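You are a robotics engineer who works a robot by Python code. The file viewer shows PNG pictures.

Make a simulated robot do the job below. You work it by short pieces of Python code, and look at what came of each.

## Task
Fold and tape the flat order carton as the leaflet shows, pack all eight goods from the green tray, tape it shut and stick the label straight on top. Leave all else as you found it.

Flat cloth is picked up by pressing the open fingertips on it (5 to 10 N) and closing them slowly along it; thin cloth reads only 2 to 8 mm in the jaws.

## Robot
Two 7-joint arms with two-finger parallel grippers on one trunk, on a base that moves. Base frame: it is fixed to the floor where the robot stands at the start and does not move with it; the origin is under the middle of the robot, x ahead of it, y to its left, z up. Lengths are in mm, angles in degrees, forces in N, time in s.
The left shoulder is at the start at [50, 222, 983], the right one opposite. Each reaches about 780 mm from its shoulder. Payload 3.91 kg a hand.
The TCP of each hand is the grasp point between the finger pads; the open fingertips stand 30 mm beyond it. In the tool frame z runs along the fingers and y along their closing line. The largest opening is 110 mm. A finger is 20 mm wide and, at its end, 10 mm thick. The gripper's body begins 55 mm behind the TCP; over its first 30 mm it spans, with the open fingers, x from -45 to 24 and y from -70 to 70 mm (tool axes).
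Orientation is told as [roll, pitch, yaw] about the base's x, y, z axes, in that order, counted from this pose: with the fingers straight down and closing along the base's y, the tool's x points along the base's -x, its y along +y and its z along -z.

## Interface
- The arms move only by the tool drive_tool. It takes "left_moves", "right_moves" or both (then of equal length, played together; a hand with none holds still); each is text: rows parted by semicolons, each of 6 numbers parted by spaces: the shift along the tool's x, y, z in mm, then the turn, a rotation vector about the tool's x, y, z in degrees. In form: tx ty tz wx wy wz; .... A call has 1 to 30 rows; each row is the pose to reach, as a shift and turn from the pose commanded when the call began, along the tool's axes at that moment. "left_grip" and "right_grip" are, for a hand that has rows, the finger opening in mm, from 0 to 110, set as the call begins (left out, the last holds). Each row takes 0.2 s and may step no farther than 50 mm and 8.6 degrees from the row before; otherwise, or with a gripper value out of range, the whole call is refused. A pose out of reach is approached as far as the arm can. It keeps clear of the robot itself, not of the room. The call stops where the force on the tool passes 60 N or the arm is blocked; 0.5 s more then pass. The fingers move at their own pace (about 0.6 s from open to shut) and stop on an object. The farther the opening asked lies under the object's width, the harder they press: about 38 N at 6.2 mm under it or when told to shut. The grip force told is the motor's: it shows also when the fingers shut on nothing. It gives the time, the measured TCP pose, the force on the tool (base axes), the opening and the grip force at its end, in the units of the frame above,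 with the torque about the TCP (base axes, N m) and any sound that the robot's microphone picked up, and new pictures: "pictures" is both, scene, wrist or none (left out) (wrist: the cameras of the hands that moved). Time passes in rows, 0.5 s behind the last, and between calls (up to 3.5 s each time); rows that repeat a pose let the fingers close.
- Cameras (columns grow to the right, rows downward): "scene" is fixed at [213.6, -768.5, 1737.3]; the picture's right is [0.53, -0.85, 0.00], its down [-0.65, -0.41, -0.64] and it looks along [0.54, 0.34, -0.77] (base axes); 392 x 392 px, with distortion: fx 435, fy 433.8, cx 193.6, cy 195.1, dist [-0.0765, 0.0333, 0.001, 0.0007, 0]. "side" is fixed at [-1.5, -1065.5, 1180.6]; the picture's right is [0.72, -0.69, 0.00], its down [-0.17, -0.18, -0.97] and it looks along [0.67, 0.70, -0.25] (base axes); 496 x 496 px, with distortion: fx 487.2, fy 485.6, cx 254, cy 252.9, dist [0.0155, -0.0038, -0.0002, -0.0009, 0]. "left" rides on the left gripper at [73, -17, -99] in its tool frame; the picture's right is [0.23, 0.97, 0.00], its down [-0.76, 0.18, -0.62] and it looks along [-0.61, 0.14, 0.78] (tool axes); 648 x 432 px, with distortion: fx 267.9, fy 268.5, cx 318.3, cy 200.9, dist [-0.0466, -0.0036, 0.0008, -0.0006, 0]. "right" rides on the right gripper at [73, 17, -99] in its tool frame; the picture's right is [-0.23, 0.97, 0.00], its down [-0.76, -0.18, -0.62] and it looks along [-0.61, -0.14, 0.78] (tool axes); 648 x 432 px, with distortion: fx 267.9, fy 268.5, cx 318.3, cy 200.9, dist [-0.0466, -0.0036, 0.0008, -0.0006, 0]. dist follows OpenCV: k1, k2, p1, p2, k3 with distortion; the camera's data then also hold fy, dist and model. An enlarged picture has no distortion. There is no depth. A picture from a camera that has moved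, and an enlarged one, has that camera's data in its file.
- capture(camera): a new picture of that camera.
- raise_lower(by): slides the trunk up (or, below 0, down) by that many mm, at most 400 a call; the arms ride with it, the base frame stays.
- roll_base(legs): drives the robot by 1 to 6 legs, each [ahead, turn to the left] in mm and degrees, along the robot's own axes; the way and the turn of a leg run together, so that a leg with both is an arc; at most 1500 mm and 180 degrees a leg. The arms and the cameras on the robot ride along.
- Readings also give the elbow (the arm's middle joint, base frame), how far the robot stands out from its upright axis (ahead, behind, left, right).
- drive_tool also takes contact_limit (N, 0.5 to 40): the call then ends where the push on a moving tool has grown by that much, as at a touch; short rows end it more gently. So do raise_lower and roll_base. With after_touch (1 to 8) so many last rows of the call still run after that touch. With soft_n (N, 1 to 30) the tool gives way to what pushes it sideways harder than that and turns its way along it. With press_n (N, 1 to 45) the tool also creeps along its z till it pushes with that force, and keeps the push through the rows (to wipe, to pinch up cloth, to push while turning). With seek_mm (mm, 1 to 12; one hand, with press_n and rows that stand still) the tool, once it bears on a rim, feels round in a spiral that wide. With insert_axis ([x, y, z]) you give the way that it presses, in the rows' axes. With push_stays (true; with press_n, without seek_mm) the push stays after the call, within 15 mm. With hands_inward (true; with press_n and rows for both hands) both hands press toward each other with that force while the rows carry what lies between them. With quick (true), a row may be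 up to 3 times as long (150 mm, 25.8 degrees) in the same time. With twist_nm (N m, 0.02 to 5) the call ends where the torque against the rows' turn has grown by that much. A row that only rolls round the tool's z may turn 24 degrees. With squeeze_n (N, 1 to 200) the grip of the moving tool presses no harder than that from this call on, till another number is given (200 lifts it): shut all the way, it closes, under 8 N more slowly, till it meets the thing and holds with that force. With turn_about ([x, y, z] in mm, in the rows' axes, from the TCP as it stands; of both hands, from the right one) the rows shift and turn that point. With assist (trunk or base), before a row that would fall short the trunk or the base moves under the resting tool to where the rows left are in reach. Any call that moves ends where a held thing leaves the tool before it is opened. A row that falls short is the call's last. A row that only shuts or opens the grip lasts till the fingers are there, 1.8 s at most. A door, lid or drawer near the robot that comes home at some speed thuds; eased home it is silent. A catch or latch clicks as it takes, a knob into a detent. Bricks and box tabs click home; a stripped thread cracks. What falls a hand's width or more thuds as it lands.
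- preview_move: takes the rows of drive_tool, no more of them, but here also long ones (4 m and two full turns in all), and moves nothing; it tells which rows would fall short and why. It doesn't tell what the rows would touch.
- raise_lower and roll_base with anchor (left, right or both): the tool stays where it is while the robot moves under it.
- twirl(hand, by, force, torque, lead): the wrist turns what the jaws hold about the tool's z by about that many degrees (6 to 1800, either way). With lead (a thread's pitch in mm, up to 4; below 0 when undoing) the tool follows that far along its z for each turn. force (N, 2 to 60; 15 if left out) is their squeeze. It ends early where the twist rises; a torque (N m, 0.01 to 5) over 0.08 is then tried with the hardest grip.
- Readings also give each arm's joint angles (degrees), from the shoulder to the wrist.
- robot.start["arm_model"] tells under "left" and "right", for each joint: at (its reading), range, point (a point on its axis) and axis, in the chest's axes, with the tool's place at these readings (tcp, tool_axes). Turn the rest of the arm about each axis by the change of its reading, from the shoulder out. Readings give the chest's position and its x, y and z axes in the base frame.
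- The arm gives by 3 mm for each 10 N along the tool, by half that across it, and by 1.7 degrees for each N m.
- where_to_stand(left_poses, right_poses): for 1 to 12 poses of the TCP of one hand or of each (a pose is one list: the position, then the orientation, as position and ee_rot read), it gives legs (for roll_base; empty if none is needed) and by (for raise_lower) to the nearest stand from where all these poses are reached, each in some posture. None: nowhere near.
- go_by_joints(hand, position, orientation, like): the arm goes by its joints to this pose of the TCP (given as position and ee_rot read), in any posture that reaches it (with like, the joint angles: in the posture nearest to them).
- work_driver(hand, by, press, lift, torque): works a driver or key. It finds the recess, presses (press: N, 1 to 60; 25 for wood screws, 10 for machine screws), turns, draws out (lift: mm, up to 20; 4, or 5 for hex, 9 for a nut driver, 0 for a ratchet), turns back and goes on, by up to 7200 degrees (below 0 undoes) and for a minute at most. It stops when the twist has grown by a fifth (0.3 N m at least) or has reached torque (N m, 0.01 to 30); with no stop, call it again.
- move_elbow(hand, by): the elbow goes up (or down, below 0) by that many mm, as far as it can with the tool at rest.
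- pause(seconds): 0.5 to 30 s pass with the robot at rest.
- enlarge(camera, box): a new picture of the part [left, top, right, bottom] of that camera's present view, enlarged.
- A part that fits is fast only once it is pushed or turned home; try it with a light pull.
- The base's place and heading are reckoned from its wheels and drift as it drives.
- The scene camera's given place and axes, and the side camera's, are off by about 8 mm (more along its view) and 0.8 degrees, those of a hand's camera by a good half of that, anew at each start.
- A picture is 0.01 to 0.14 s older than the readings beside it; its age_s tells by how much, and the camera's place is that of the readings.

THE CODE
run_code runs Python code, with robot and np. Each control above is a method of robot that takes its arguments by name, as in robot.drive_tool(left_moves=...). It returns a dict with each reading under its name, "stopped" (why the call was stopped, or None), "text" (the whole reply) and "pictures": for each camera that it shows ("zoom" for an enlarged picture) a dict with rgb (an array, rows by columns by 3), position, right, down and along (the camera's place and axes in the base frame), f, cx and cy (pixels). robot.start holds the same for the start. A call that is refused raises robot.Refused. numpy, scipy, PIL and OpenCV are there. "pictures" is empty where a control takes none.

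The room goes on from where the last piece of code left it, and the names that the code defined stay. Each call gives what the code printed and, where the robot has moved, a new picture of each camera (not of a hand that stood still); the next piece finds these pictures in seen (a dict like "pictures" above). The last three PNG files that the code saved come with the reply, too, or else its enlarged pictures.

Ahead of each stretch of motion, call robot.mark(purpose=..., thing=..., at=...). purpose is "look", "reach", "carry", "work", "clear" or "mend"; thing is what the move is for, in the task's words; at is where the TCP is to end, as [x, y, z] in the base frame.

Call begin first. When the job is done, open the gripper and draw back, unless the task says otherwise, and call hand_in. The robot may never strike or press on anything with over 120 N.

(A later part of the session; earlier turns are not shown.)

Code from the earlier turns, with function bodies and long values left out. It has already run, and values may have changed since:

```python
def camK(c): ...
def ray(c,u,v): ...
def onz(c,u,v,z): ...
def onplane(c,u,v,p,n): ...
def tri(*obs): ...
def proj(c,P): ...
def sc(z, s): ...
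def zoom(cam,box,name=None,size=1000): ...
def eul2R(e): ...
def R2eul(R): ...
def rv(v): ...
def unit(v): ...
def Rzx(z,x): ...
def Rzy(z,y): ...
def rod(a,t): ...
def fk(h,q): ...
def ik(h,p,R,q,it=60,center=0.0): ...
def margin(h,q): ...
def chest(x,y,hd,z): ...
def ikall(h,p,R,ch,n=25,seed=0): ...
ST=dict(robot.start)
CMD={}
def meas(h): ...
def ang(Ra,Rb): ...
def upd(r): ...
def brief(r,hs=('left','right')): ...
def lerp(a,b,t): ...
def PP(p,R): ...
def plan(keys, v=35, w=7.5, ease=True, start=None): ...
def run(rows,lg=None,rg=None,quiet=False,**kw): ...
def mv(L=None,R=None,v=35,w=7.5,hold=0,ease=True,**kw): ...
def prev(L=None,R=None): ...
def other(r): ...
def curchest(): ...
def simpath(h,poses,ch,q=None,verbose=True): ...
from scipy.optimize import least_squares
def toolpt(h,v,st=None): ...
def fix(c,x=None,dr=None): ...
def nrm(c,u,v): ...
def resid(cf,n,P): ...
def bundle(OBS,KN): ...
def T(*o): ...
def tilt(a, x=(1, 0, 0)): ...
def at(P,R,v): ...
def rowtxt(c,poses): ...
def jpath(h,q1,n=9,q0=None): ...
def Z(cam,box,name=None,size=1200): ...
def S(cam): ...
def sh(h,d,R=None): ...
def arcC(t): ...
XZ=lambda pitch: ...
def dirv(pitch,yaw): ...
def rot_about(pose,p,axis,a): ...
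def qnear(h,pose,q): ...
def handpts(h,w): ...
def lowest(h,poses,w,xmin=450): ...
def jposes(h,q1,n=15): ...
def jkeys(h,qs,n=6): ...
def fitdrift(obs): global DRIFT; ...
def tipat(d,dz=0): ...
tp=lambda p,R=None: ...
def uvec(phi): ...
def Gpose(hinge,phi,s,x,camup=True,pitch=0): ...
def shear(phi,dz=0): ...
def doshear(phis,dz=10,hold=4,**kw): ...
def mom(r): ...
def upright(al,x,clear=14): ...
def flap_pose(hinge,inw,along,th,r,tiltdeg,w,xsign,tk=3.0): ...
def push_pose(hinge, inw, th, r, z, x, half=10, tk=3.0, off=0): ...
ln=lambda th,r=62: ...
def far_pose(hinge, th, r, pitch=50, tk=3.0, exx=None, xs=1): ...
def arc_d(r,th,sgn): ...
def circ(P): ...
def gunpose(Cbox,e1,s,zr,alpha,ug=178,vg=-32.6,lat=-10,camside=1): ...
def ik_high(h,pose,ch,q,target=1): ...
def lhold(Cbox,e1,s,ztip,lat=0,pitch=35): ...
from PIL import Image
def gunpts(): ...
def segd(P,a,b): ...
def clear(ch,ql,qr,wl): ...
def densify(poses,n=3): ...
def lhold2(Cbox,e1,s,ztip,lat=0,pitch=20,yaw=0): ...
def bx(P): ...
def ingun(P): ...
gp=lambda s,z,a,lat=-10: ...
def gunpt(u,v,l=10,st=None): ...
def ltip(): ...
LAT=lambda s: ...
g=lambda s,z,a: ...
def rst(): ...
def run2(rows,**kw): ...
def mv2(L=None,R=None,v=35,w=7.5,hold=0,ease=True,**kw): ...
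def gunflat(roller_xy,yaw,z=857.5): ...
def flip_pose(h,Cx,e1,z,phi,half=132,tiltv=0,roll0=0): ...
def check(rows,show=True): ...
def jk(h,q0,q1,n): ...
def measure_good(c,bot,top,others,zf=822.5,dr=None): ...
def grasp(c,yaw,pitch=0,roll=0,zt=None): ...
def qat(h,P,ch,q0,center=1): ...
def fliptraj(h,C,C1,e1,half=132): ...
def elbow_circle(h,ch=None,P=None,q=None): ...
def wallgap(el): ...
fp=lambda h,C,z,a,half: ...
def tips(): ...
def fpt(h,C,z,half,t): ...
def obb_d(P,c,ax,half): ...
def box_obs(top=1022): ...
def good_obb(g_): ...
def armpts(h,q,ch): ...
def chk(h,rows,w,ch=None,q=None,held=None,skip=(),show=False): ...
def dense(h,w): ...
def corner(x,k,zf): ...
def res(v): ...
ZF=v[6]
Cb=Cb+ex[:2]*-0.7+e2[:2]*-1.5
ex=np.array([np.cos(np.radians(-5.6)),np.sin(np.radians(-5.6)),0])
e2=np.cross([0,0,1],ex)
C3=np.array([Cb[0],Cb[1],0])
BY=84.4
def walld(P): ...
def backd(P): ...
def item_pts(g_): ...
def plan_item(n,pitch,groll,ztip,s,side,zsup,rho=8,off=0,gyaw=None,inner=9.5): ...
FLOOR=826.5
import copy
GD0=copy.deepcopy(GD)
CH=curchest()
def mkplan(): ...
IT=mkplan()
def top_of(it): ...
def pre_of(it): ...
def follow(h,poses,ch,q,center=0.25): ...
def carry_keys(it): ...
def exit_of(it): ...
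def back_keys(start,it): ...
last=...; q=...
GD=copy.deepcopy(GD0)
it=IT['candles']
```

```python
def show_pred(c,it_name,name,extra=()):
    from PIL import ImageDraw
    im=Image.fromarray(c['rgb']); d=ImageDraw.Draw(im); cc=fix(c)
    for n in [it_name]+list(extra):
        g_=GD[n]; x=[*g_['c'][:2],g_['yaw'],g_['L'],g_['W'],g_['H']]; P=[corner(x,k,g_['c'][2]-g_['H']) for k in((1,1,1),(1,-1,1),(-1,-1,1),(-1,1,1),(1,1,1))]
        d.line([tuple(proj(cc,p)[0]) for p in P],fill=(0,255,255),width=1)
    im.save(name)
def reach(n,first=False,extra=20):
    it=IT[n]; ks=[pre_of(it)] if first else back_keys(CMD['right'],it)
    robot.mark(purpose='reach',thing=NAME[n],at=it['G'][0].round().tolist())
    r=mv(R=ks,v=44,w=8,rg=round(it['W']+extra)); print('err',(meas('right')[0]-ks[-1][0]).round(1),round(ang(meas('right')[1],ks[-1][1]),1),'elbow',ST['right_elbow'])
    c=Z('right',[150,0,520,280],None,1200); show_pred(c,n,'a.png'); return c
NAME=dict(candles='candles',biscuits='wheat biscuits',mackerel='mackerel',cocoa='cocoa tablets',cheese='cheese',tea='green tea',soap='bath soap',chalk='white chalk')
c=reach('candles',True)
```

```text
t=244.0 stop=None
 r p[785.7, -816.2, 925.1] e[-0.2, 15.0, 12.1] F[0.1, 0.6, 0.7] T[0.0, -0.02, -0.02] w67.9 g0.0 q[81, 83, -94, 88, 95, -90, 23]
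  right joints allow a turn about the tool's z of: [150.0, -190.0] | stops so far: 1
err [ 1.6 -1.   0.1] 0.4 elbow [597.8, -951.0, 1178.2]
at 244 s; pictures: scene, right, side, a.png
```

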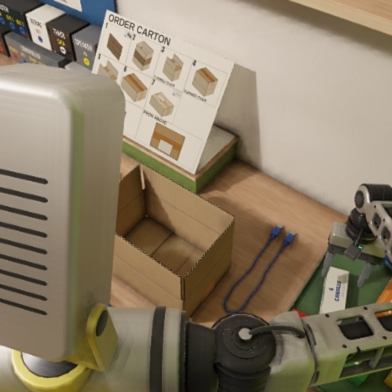

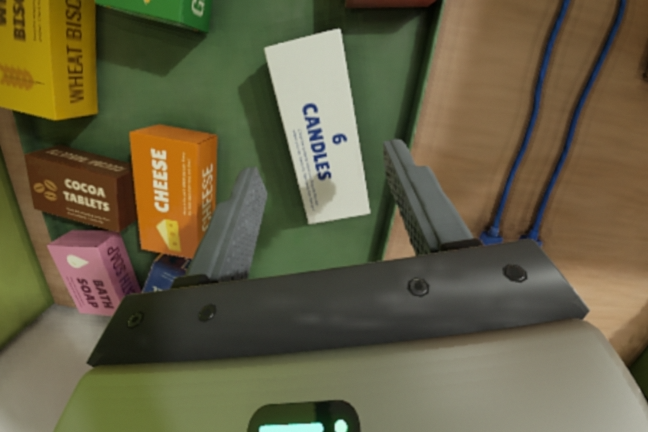

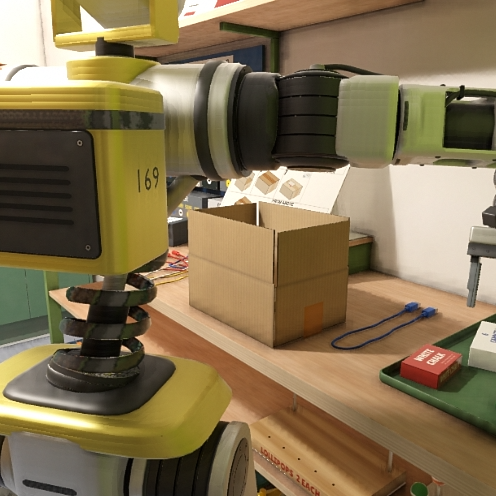

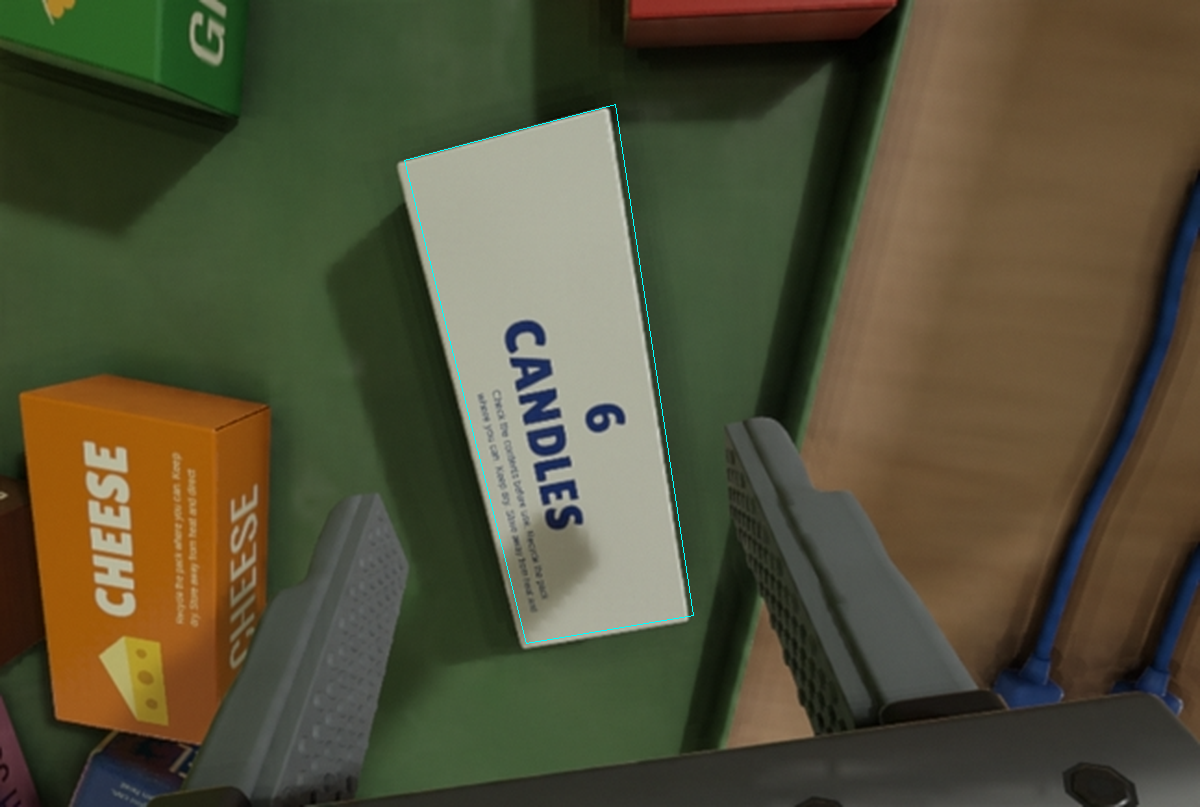

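```python
def pick(n,sq=20):
    it=IT[n]
    r=mv(R=[it['G']],v=22,quiet=True)
    if r['stopped']: return r
    r=run({'right':[CMD['right']]},rg=0,squeeze_n=sq,quiet=True); print('grasp err',(meas('right')[0]-it['G'][0]).round(1),'w',r['right_width'],'g',r['right_finger_force'],'F',r['right_contact_force'])
    if abs(r['right_width']-it['W'])>5: print('!! width'); return r
    robot.mark(purpose='carry',thing=NAME[n],at=it['P'][0].round().tolist())
    r=mv(R=carry_keys(it),v=[30,42,44,40],w=8)
    print('err',(meas('right')[0]-top_of(it)[0]).round(1),round(ang(meas('right')[1],top_of(it)[1]),1),'elbow',ST['right_elbow'])
    chk('right',[lerp(top_of(it),it['P'],t) for t in np.linspace(0,1,8)],it['W']+6,held=it['held'],skip=(n,))
    return r
def box_view(n,name='a.png'):
    from PIL import ImageDraw
    c=Z('right',[60,0,620,300],None,1300); im=Image.fromarray(c['rgb']); d=ImageDraw.Draw(im); cc=fix(c); p,R=meas('right')
    def seg(A,B,col):
        pts=[a for a in np.linspace(A,B,30) if (a-cc['position'])@cc['along']>15]
        if len(pts)>1: d.line([tuple(proj(cc,a)[0]) for a in pts],fill=col,width=1)
    for z,hl,hs in((1022,89.3,130),(826.5,87.7,128.5)):
        P=[C3+ex*a*hl+e2*b*hs+[0,0,z] for a,b in((1,1),(1,-1),(-1,-1),(-1,1),(1,1))]
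        for A,B in zip(P[:-1],P[1:]): seg(A,B,(0,255,255))
    if n:
        H=p+IT[n]['held']@R.T; P=[H[i] for i in(1,3,19,17,1)]
        for A,B in zip(P[:-1],P[1:]): seg(A,B,(255,0,255))
    im.save(name); return c
r=pick('candles'); c=box_view('candles')
```

```text
grasp err [ 0.6  0.3 -1.7] w 47.5 g 19.9 F [-0.5, 0.2, 1.0]
!! off target right [ 3.  -1.1  1.7] 0.27931307936838284
t=250.3 stop=None
 r p[668.5, -479.0, 1087.2] e[-9.1, 14.7, 81.9] F[-0.9, -0.4, -0.7] T[0.05, 0.0, 0.0] w47.5 g19.7 q[114, 29, -103, 103, 106, -101, 17]
  right joints allow a turn about the tool's z of: [170.0, -190.0] | stops so far: 1
err [ 3.  -1.1  1.7] 0.3 elbow [678.4, -712.4, 1290.6]
{'far': (5.2, 4), 'held-far': (27.0, 1), 'right': (17.2, 7), 'held-right': (7.9, 7), 'margin': (15.3, 0), '-ikerr': (-0.0, 7)} q end [  87.   26. -112.   99.   80.  -85.   23.] elbow [ 694. -687. 1164.] 8 rows
at 250 s; pictures: scene, right, side, a.png
```

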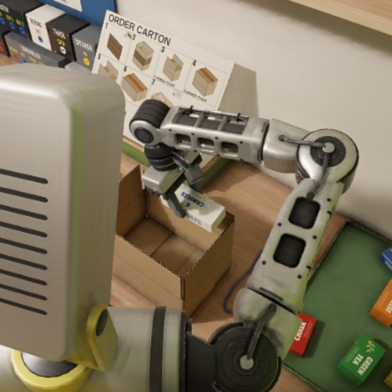

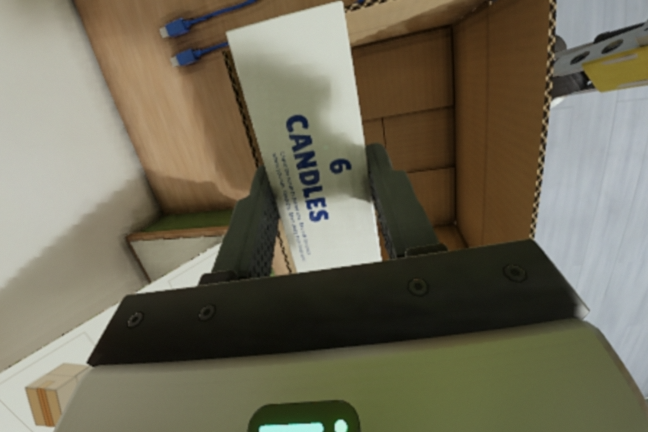

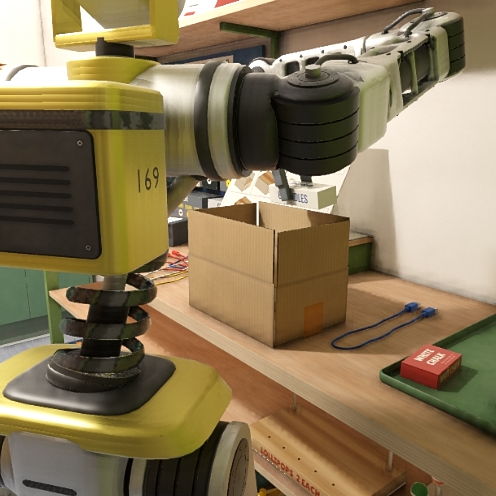

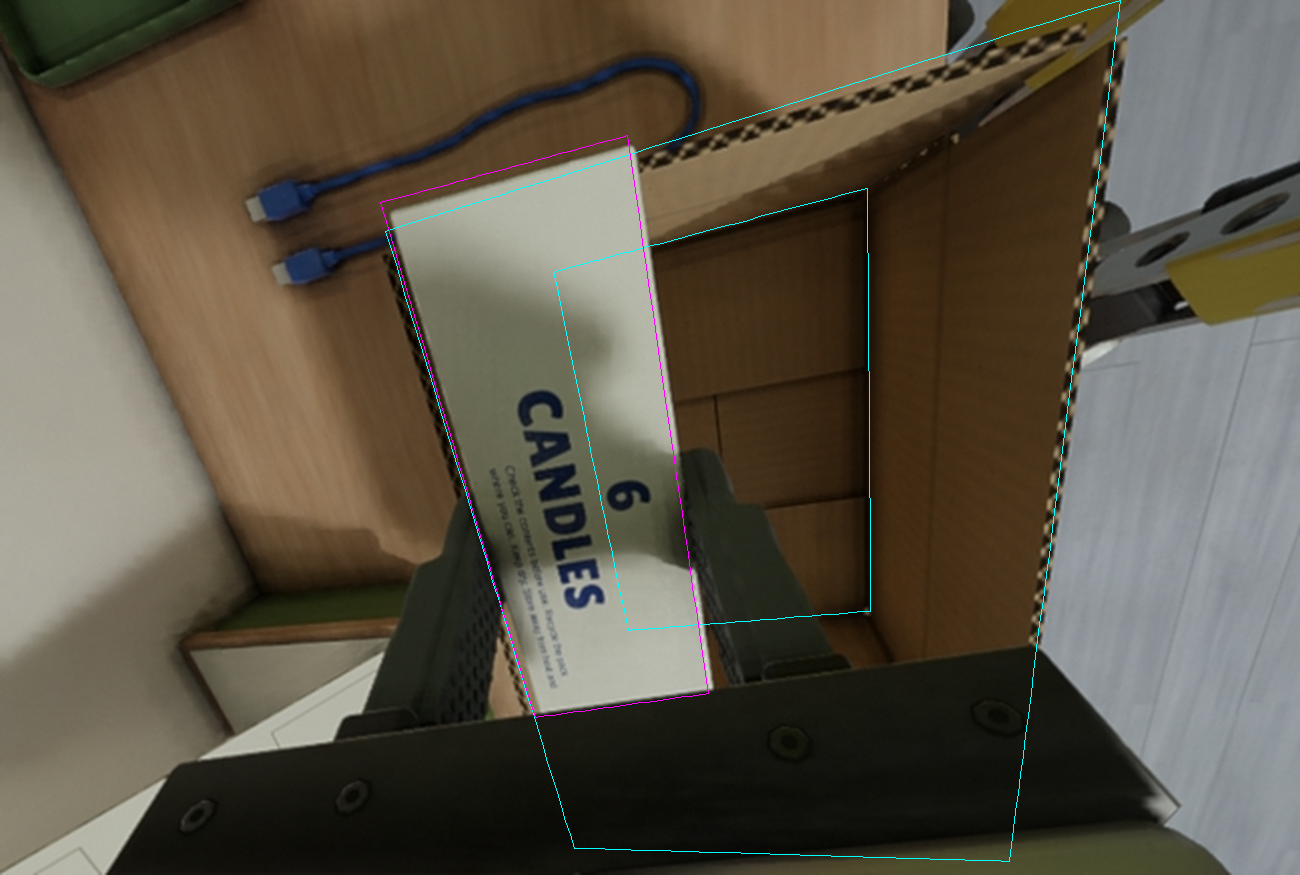

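```python
def lower(n):
    it=IT[n]; CMD['right']=meas('right'); P=it['P']
    r=mv(R=[(P[0]+[0,0,110],P[1]),(P[0]+[0,0,9],P[1])],v=[34,28],quiet=True); F0=np.array(r['right_contact_force'])
    print('err',(meas('right')[0]-P[0]-[0,0,9]).round(1),'F',F0,'elbow',ST['right_elbow'])
    if r['stopped']: return r
    CMD['right']=meas('right')
    r=mv(R=[(P[0]+[0,0,-5],P[1])],v=4.7,ease=False,contact_limit=3.0)
    print('at',(meas('right')[0]-P[0]).round(1))
    return r
r=lower('candles'); c=box_view('candles')
```

```text
err [ 0.1  0.6 -1.4] F [ 0.2  0.1 -1. ] elbow [696.1, -679.3, 1185.9]
t=253.7 stop=stopped in row 3 (right hand): the force on the tool changed by as much as was asked; the commanded pose now lies on the row's line, as far along as the tool got
 r p[664.8, -476.8, 867.9] e[-9.4, 15.3, 82.3] F[-0.5, 0.4, 0.5] T[0.02, 0.05, -0.01] w47.5 g19.4 q[91, 24, -117, 99, 83, -81, 23]
  right joints allow a turn about the tool's z of: [150.0, -190.0] | stops so far: 1 | stopped in row 3 (right hand): the force on the tool changed by as much as was asked; the commanded pose now lies on the row's line, as far along as the tool got
at [-0.7  1.1 -2.1]
at 254 s; pictures: scene, right, side, a.png
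```

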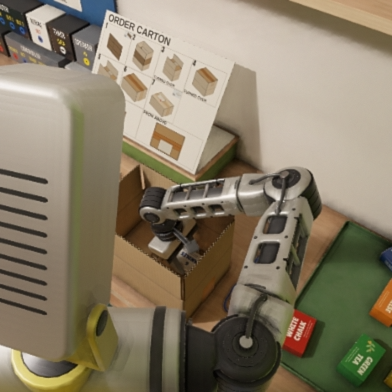

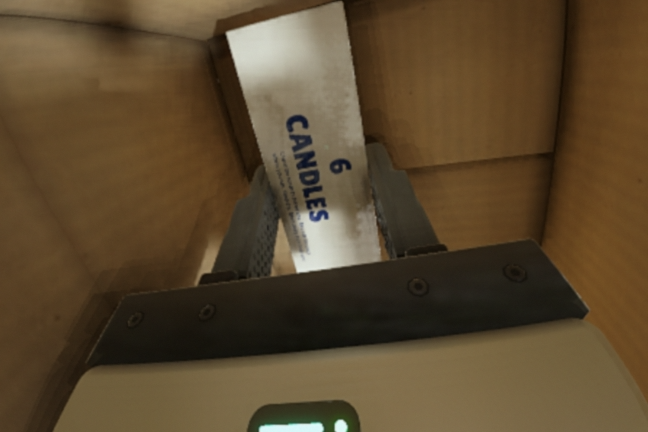

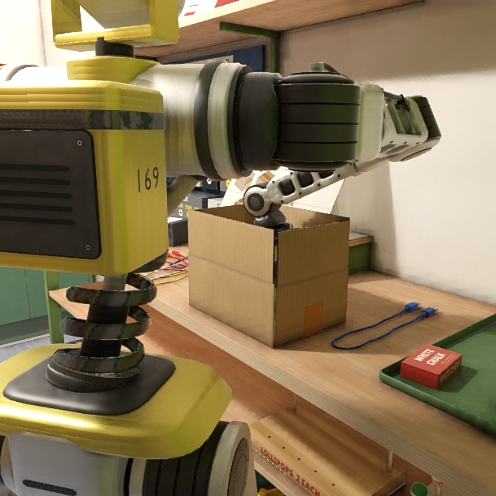

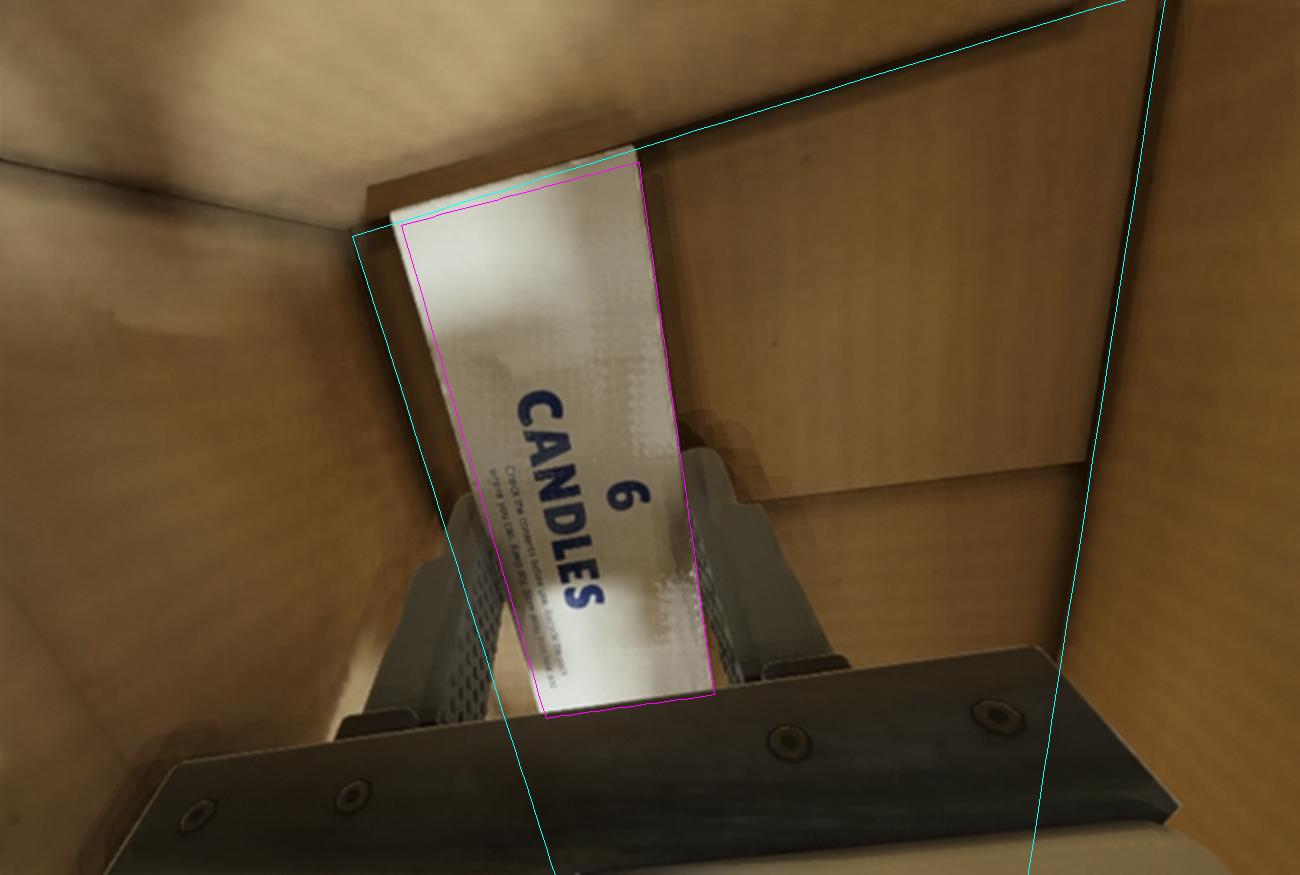

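```python
def release(n,extra=7):
    it=IT[n]; CMD['right']=meas('right'); p,R=CMD['right']; E=(np.array([p[0],p[1],exit_of(it)[0][2]]),R)
    robot.mark(purpose='clear',thing=NAME[n],at=E[0].round().tolist())
    rows=plan({'right':[(p+[0,0,30],R),E]},v=[22,42])['right']
    r=run({'right':[CMD['right']]*2+rows},rg=round(ST['right_width']+extra+1),quiet=True); GD[n]=it['final']
    print('released',r['right_width'],r['right_contact_force'],r['stopped'],[l for l in r['text'].split('\n') if 'heard' in l])
    c=Z('right',[60,0,620,300],None,1200); show_pred(c,n,'b.png'); return r
r=release('candles')
if not r['stopped']: c=reach('biscuits')
```

```text
released 55.7 [0.4, -0.3, 0.8] None []
t=259.5 stop=None
 r p[704.2, -1023.3, 929.9] e[0.8, 14.8, -14.6] F[-0.2, -0.6, 0.1] T[-0.02, -0.03, 0.01] w74.8 g0.1 q[110, 112, -113, 80, 87, -98, 14]
  right joints allow a turn about the tool's z of: [160.0, -180.0] | stops so far: 1
err [-0.7 -0.5 -3.1] 0.9 elbow [464.3, -1016.5, 1145.4]
at 259 s; pictures: scene, right, side, b.png, a.png
```

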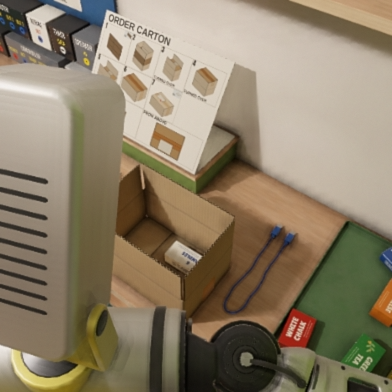

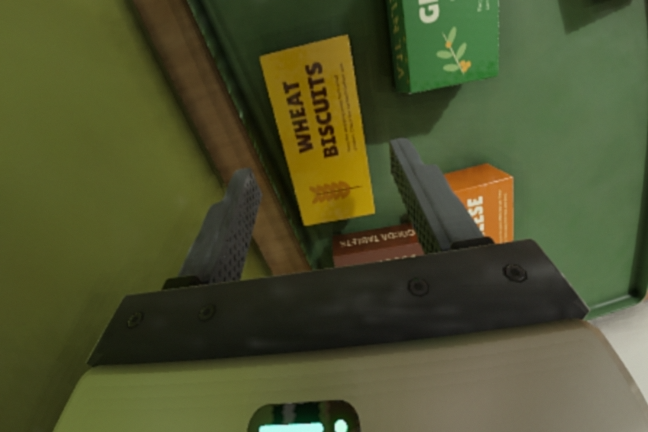

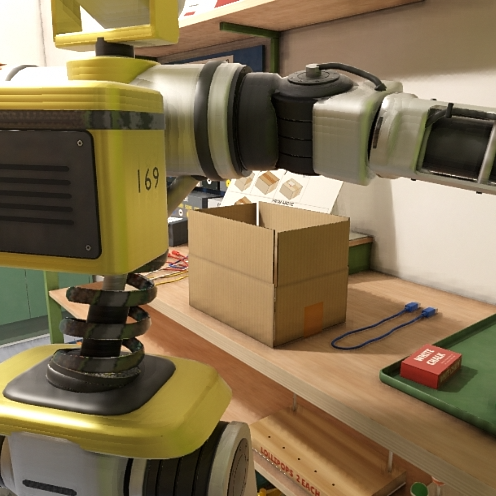

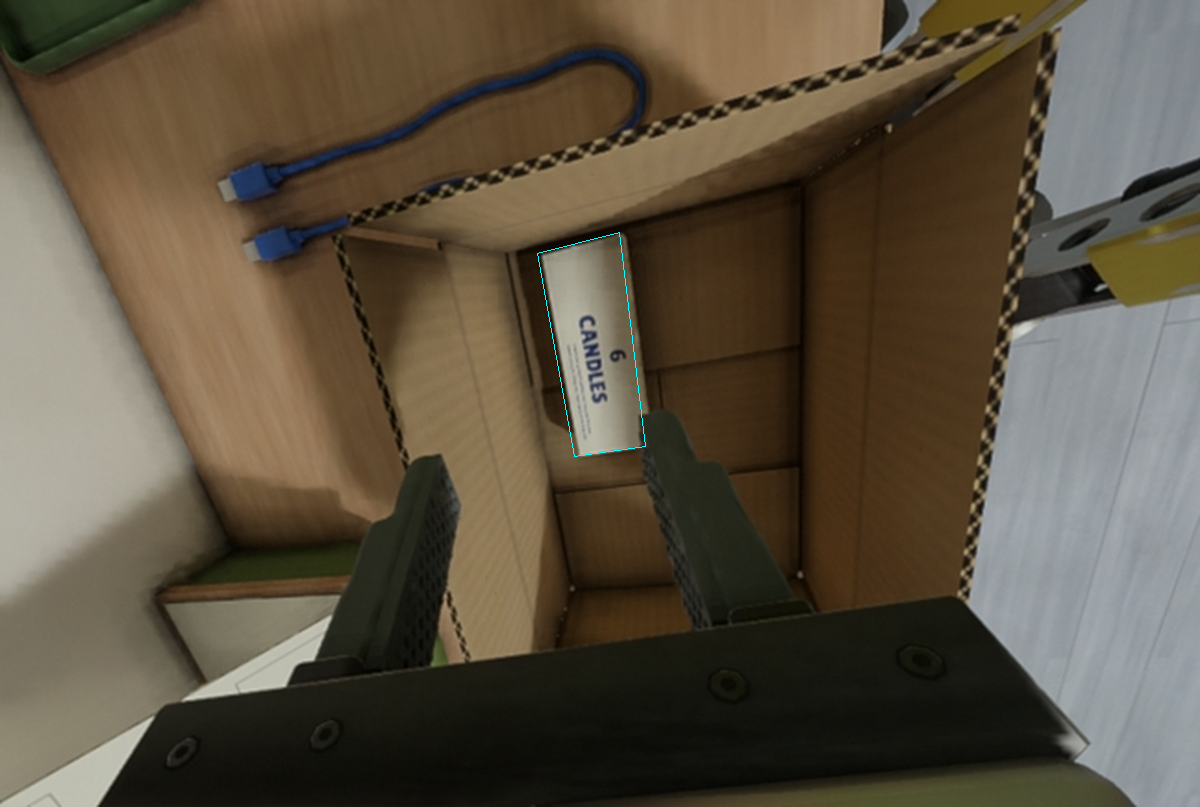

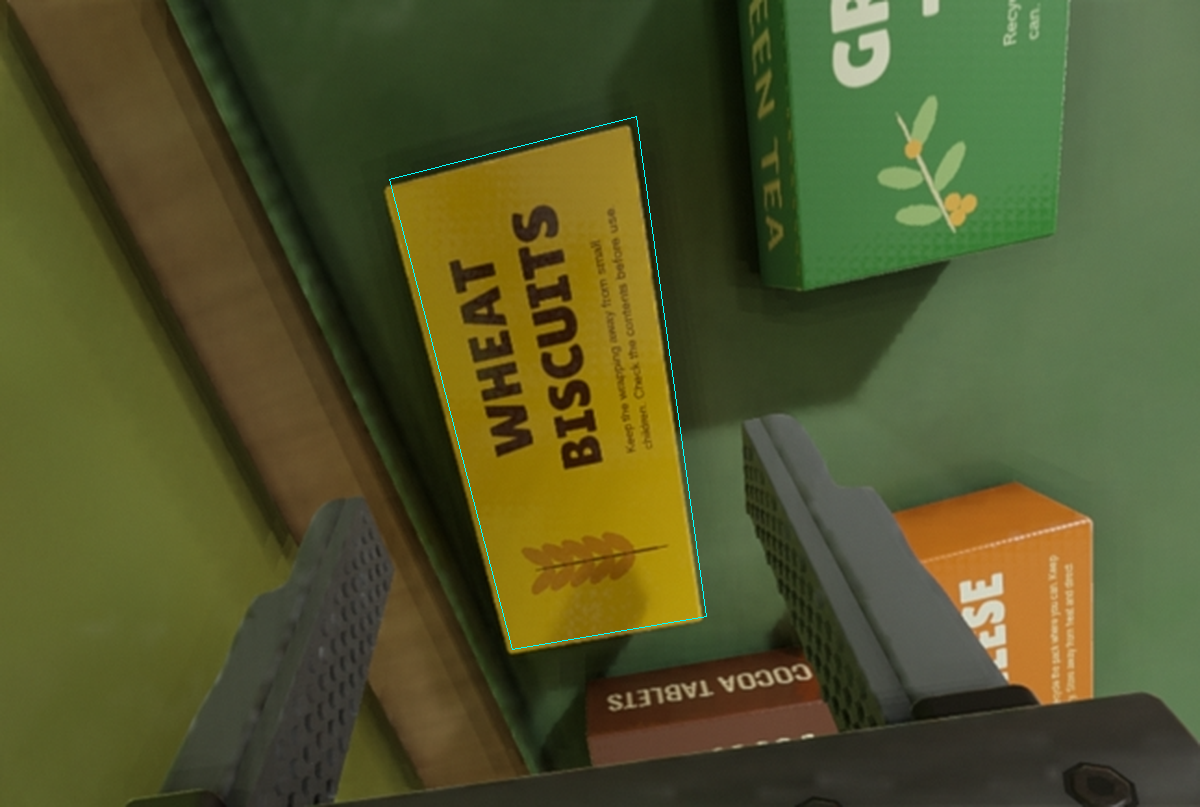

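```python
_pick=pick
def pick(n,sq=20):
    CMD['right']=meas('right'); return _pick(n,sq)
r=pick('biscuits'); c=box_view('biscuits','a.png')
```

```text
grasp err [ 0.5 -0.4  0.6] w 53.9 g 18.5 F [0.3, 0.9, -0.3]
t=266.3 stop=None
 r p[604.1, -474.6, 1091.7] e[9.3, 15.1, 86.7] F[-0.5, 0.5, -0.8] T[0.05, 0.02, 0.0] w54.0 g18.7 q[110, 30, -97, 104, 120, -100, 19]
  right joints allow a turn about the tool's z of: [180.0, -190.0] | stops so far: 1
err [-1.3 -0.5 -2.2] 0.3 elbow [683.8, -714.2, 1274.4]
{'near': (6.3, 7), 'held-near': (23.6, 1), 'right': (15.2, 7), 'held-right': (8.7, 7), 'candles': (5.1, 7), 'held-candles': (19.1, 7), 'margin': (15.4, 0), '-ikerr': (-0.0, 7)} q end [  84.   28. -107.  101.   94.  -83.   17.] elbow [ 694. -696. 1152.] 8 rows
at 266 s; pictures: scene, right, side, a.png
```

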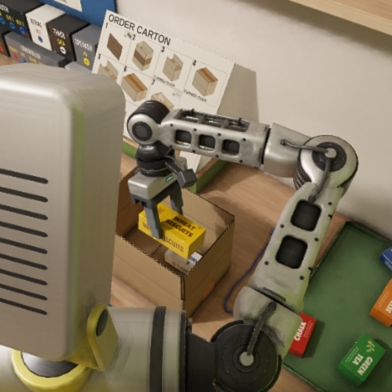

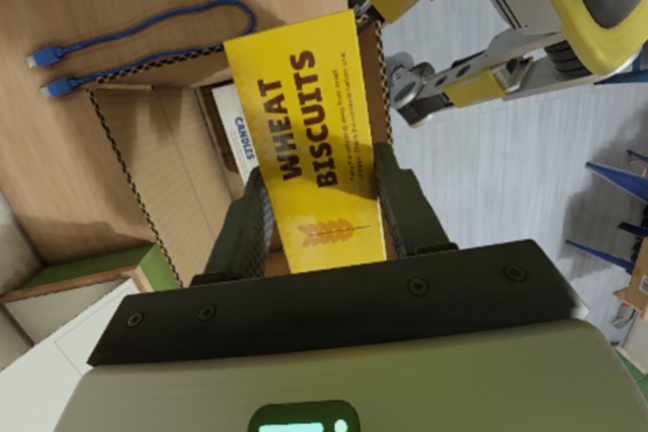

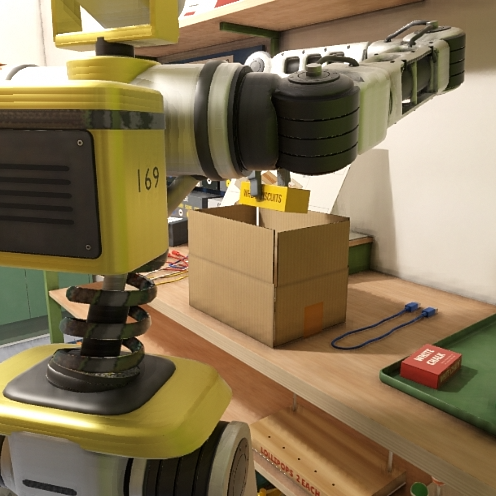

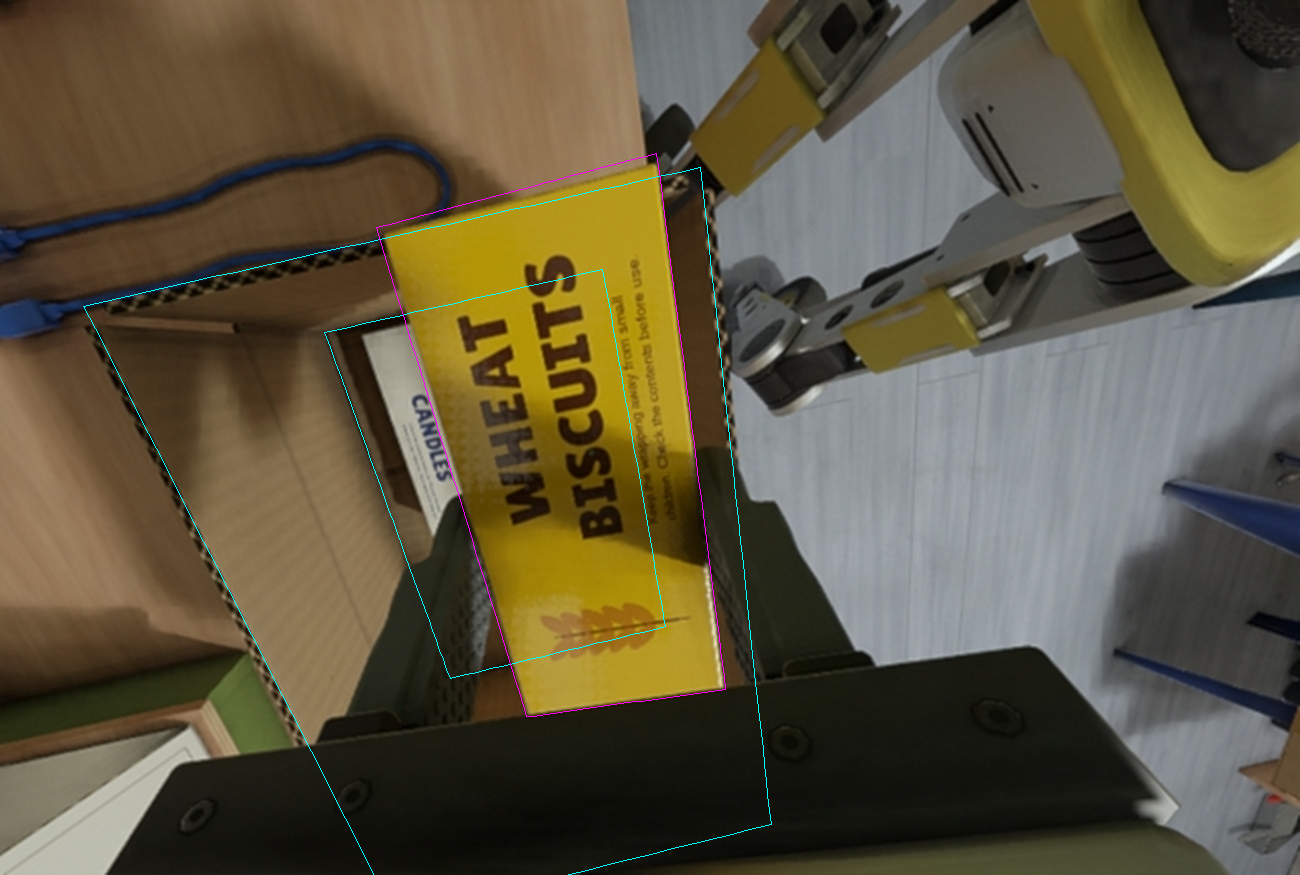

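```python
def place_and_next(n,nxt,extra=20):
    r=lower(n); d=meas('right')[0]-IT[n]['P'][0]
    if not(r['stopped'] and 'changed' in r['stopped'] and abs(d[2])<4.5): print('!! look first'); box_view(n,'a.png'); return
    r=release(n)
    if not r['stopped'] and nxt: return reach(nxt,extra=extra)
c=place_and_next('biscuits','mackerel',18)
```

```text
err [-1.9  0.1 -0.6] F [-0.1 -0.2 -0.5] elbow [693.2, -688.2, 1173.9]
t=269.5 stop=stopped in row 3 (right hand): the force on the tool changed by as much as was asked; the commanded pose now lies on the row's line, as far along as the tool got
 r p[606.8, -473.6, 878.3] e[9.5, 14.9, 87.2] F[-0.2, 0.0, 0.7] T[0.02, -0.05, -0.04] w54.0 g17.5 q[88, 26, -112, 101, 97, -79, 16]
  right joints allow a turn about the tool's z of: [170.0, -180.0] | stops so far: 1 | stopped in row 3 (right hand): the force on the tool changed by as much as was asked; the commanded pose now lies on the row's line, as far along as the tool got
at [ 1.4  0.5 -0.1]
released 61.8 [-0.3, -0.3, 1.5] None []
!! off target right [-3.8 -0.   0.7] 0.2688790951485988
t=275.3 stop=None
 r p[921.8, -945.9, 923.9] e[-6.3, -12.0, 60.8] F[0.1, 0.9, 0.9] T[-0.01, -0.02, -0.01] w71.7 g0.1 q[85, 80, -105, 49, 111, -64, -65]
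  right joints allow a turn about the tool's z of: [240.0, -100.0] | stops so far: 1
err [-3.8 -0.   0.7] 0.3 elbow [607.6, -940.6, 1180.1]
at 275 s; pictures: scene, right, side, b.png, a.png
```

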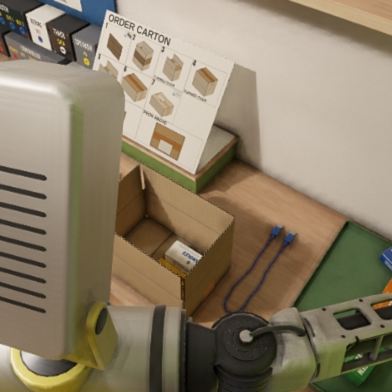

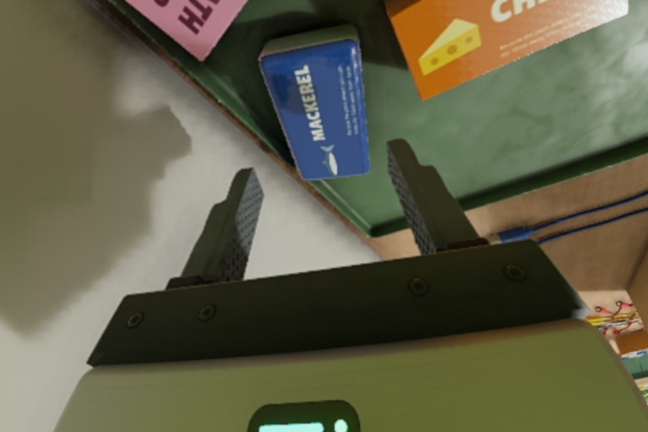

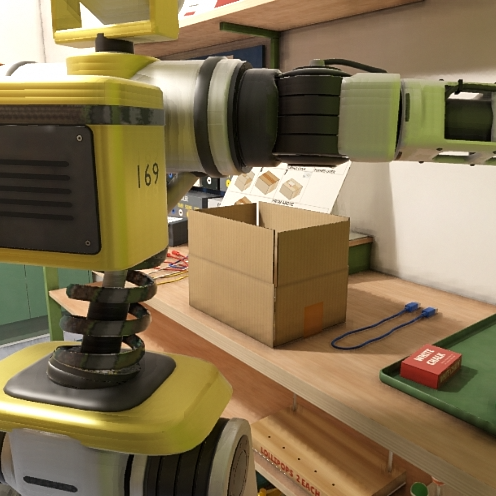

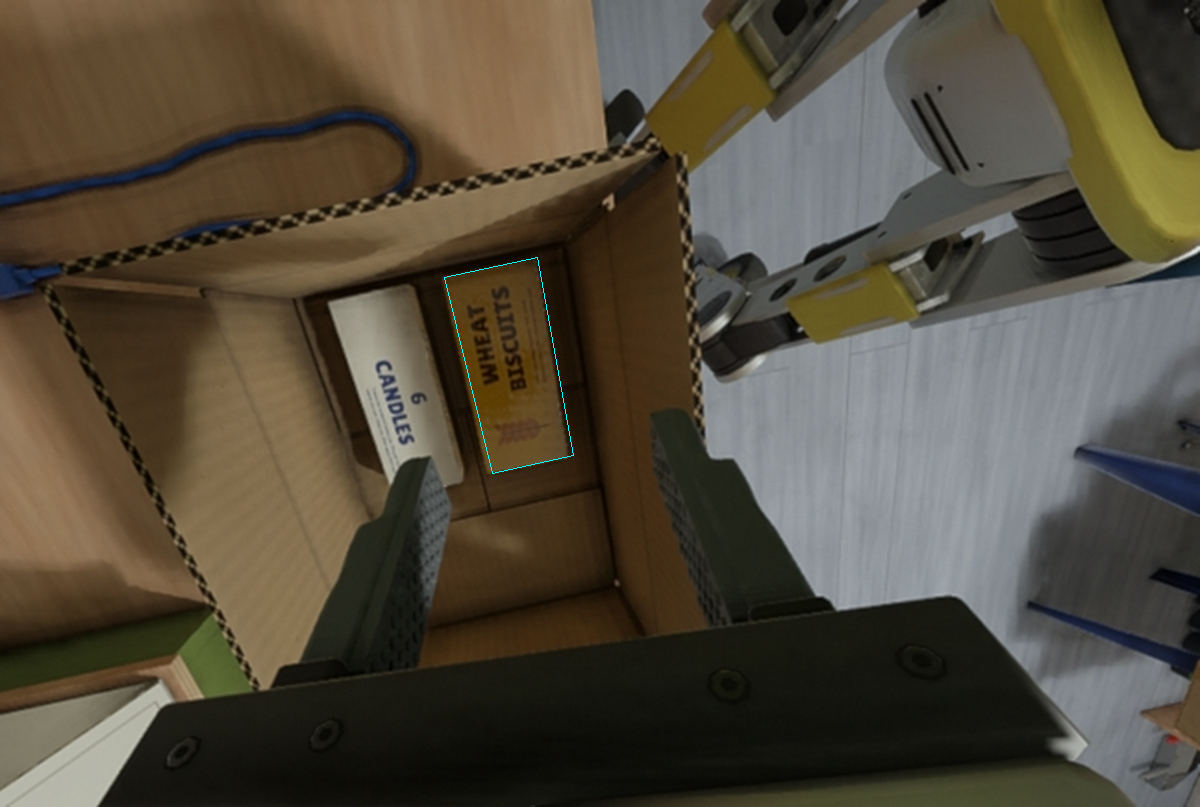

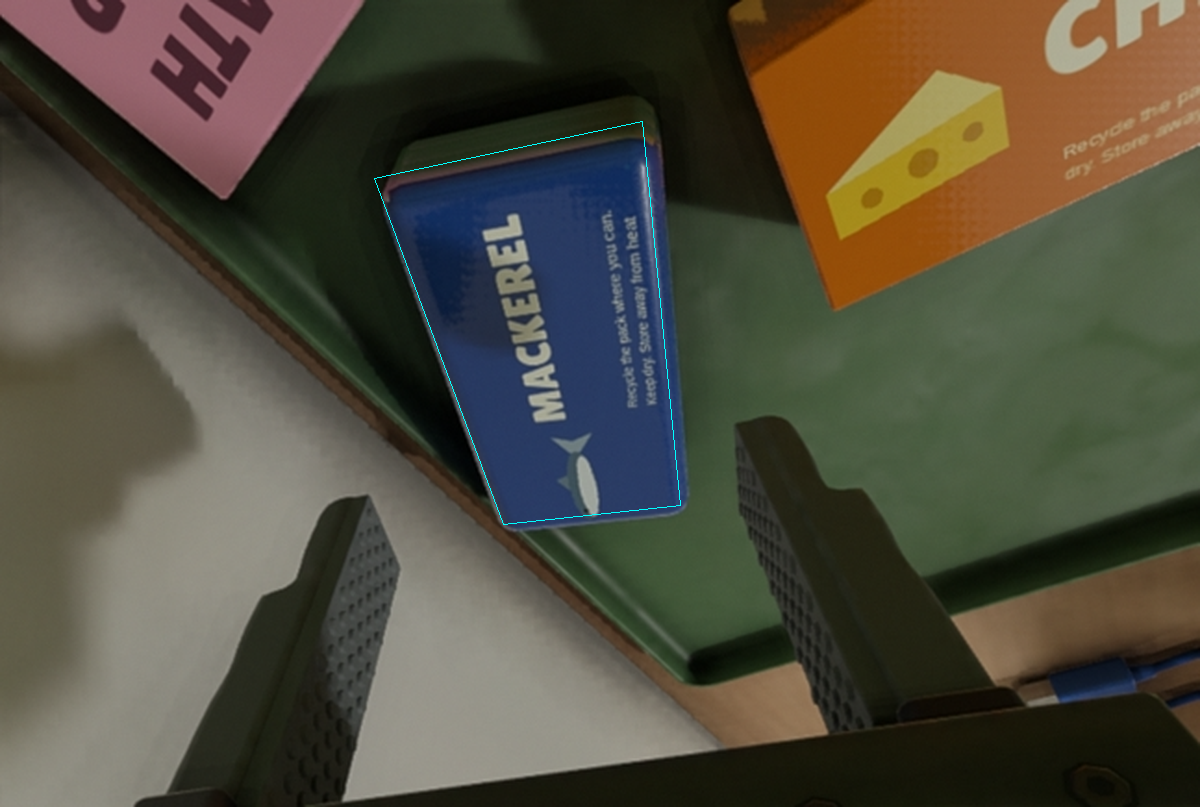

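```python
def refit(n,c,obs,freeH=True):
    g_=GD[n]; x0=np.array([*g_['c'][:2],g_['yaw'],g_['L'],g_['W'],g_['H']]); cc=fix(c)
    def f(x):
        o=[]
        for uv,k in obs:
            P=corner(x,k,ZF); o+=list((proj(cc,P)[0]-uv)*((P-cc['position'])@cc['along'])/cc['f'])
        return np.r_[o,(x[3:]-x0[3:])/[2,2,2]]
    s=least_squares(f,x0); x=s.x; print(n,x0,'->',x,'res',np.abs(s.fun).max().round(1))
    GD[n]=dict(c=np.array([x[0],x[1],ZF+x[5]]),yaw=x[2],L=x[3],W=x[4],H=x[5]); GD0[n]=copy.deepcopy(GD[n])
refit('mackerel',c,[((381,188),(-1,-1,1)),((660,134),(-1,1,1)),((691,515),(1,1,1)),((501,534),(1,-1,1)),((402,146),(-1,-1,0)),((652,92),(-1,1,0))])
for u,v_ in((0,62),(215,258),(410,425),(690,685)): print('rim outer',onz(fix(c),u,v_,837).round(1))
for u,v_ in((0,85),(420,470),(720,748)): print('wall foot',onz(fix(c),u,v_,820).round(1))
IT=mkplan(); G=IT['mackerel']['G']
for y in(-46,-36,36,46):
    print([ (G[0]+G[1]@[x,y,30]).round(1) for x in(-10,10)])
chk('right',[lerp(meas('right'),G,t) for t in(0.3,0.6,1)],72,skip=('mackerel',));
```

```text
mackerel [ 931.4 -942.    59.7  102.    53.9   25. ] -> [ 932.4 -938.6   59.2  103.    56.6   24.9] res 1.3
rim outer [  973.2 -1061.1   837. ]
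rim outer [  977.8 -1012.8   837. ]
rim outer [ 980.9 -950.6  837. ]
rim outer [ 997.5 -783.   837. ]
wall foot [  990.4 -1064.2   820. ]
wall foot [1006.5 -929.2  820. ]
wall foot [1035.9 -694.8  820. ]
[array([ 976.5, -953.5,  838.9]), array([ 966.8, -970.5,  834.7])]
[array([ 967.9, -948.4,  837.8]), array([ 958.3, -965.4,  833.7])]
[array([ 906.4, -911.7,  830.3]), array([ 896.8, -928.8,  826.2])]
[array([ 897.9, -906.6,  829.3]), array([ 888.2, -923.7,  825.1])]
{'cheese': (5.7, 2), 'back': (14.5, 2), '-ikerr': (-0.0, 2)} q end [ 65.  73. -91.  39. 115. -59. -70.] elbow [ 623. -918. 1144.] 3 rows
at 275 s; pictures: none, as the robot has not moved
```

```python
IT['mackerel']=plan_item('mackerel',12,-6,832.5,68,1,FLOOR,9,-2,inner=9.5)
def pick(n,sq=20,rg=None):
    it=IT[n]; CMD['right']=meas('right')
    r=mv(R=[it['G']],v=20,quiet=True,rg=rg)
    if r['stopped'] or np.linalg.norm(r['right_contact_force'])>4: brief(r); return r
    r=run({'right':[CMD['right']]},rg=0,squeeze_n=sq,quiet=True); print('grasp err',(meas('right')[0]-it['G'][0]).round(1),'w',r['right_width'],'g',r['right_finger_force'],'F',r['right_contact_force'])
    if abs(r['right_width']-it['W'])>5: print('!! width'); return r
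    robot.mark(purpose='carry',thing=NAME[n],at=it['P'][0].round().tolist())
    r=mv(R=carry_keys(it),v=[30,42,44,40],w=8)
    print('err',(meas('right')[0]-top_of(it)[0]).round(1),round(ang(meas('right')[1],top_of(it)[1]),1),'elbow',ST['right_elbow'])
    chk('right',[lerp(top_of(it),it['P'],t) for t in np.linspace(0,1,8)],it['W']+6,held=it['held'],skip=(n,))
    return r
r=pick('mackerel',22,rg=68); c=box_view('mackerel','a.png')
```

```text
grasp err [ 0.8 -1.7 -0.2] w 59.4 g 22.6 F [0.5, -0.4, 0.5]
t=282.1 stop=None
 r p[678.2, -379.1, 1081.1] e[-8.9, -12.0, 86.0] F[0.2, -1.0, -1.4] T[0.02, 0.0, 0.01] w59.4 g22.5 q[103, 28, -92, 101, 90, -83, 18]
  right joints allow a turn about the tool's z of: [150.0, -190.0] | stops so far: 1
err [ 2.2 -2.6 -0.9] 0.4 elbow [690.5, -699.9, 1253.0]
{'far': (4.9, 4), 'arm': (18.8, 7), 'held-far': (22.4, 1), 'held-left': (9.0, 1), 'held-biscuits': (22.9, 7), 'held-candles': (12.4, 7), '-ikerr': (-0.0, 7)} q end [ 76.  26. -99.  96.  63. -68.  22.] elbow [ 687. -689. 1122.] 8 rows
at 282 s; pictures: scene, right, side, a.png
```

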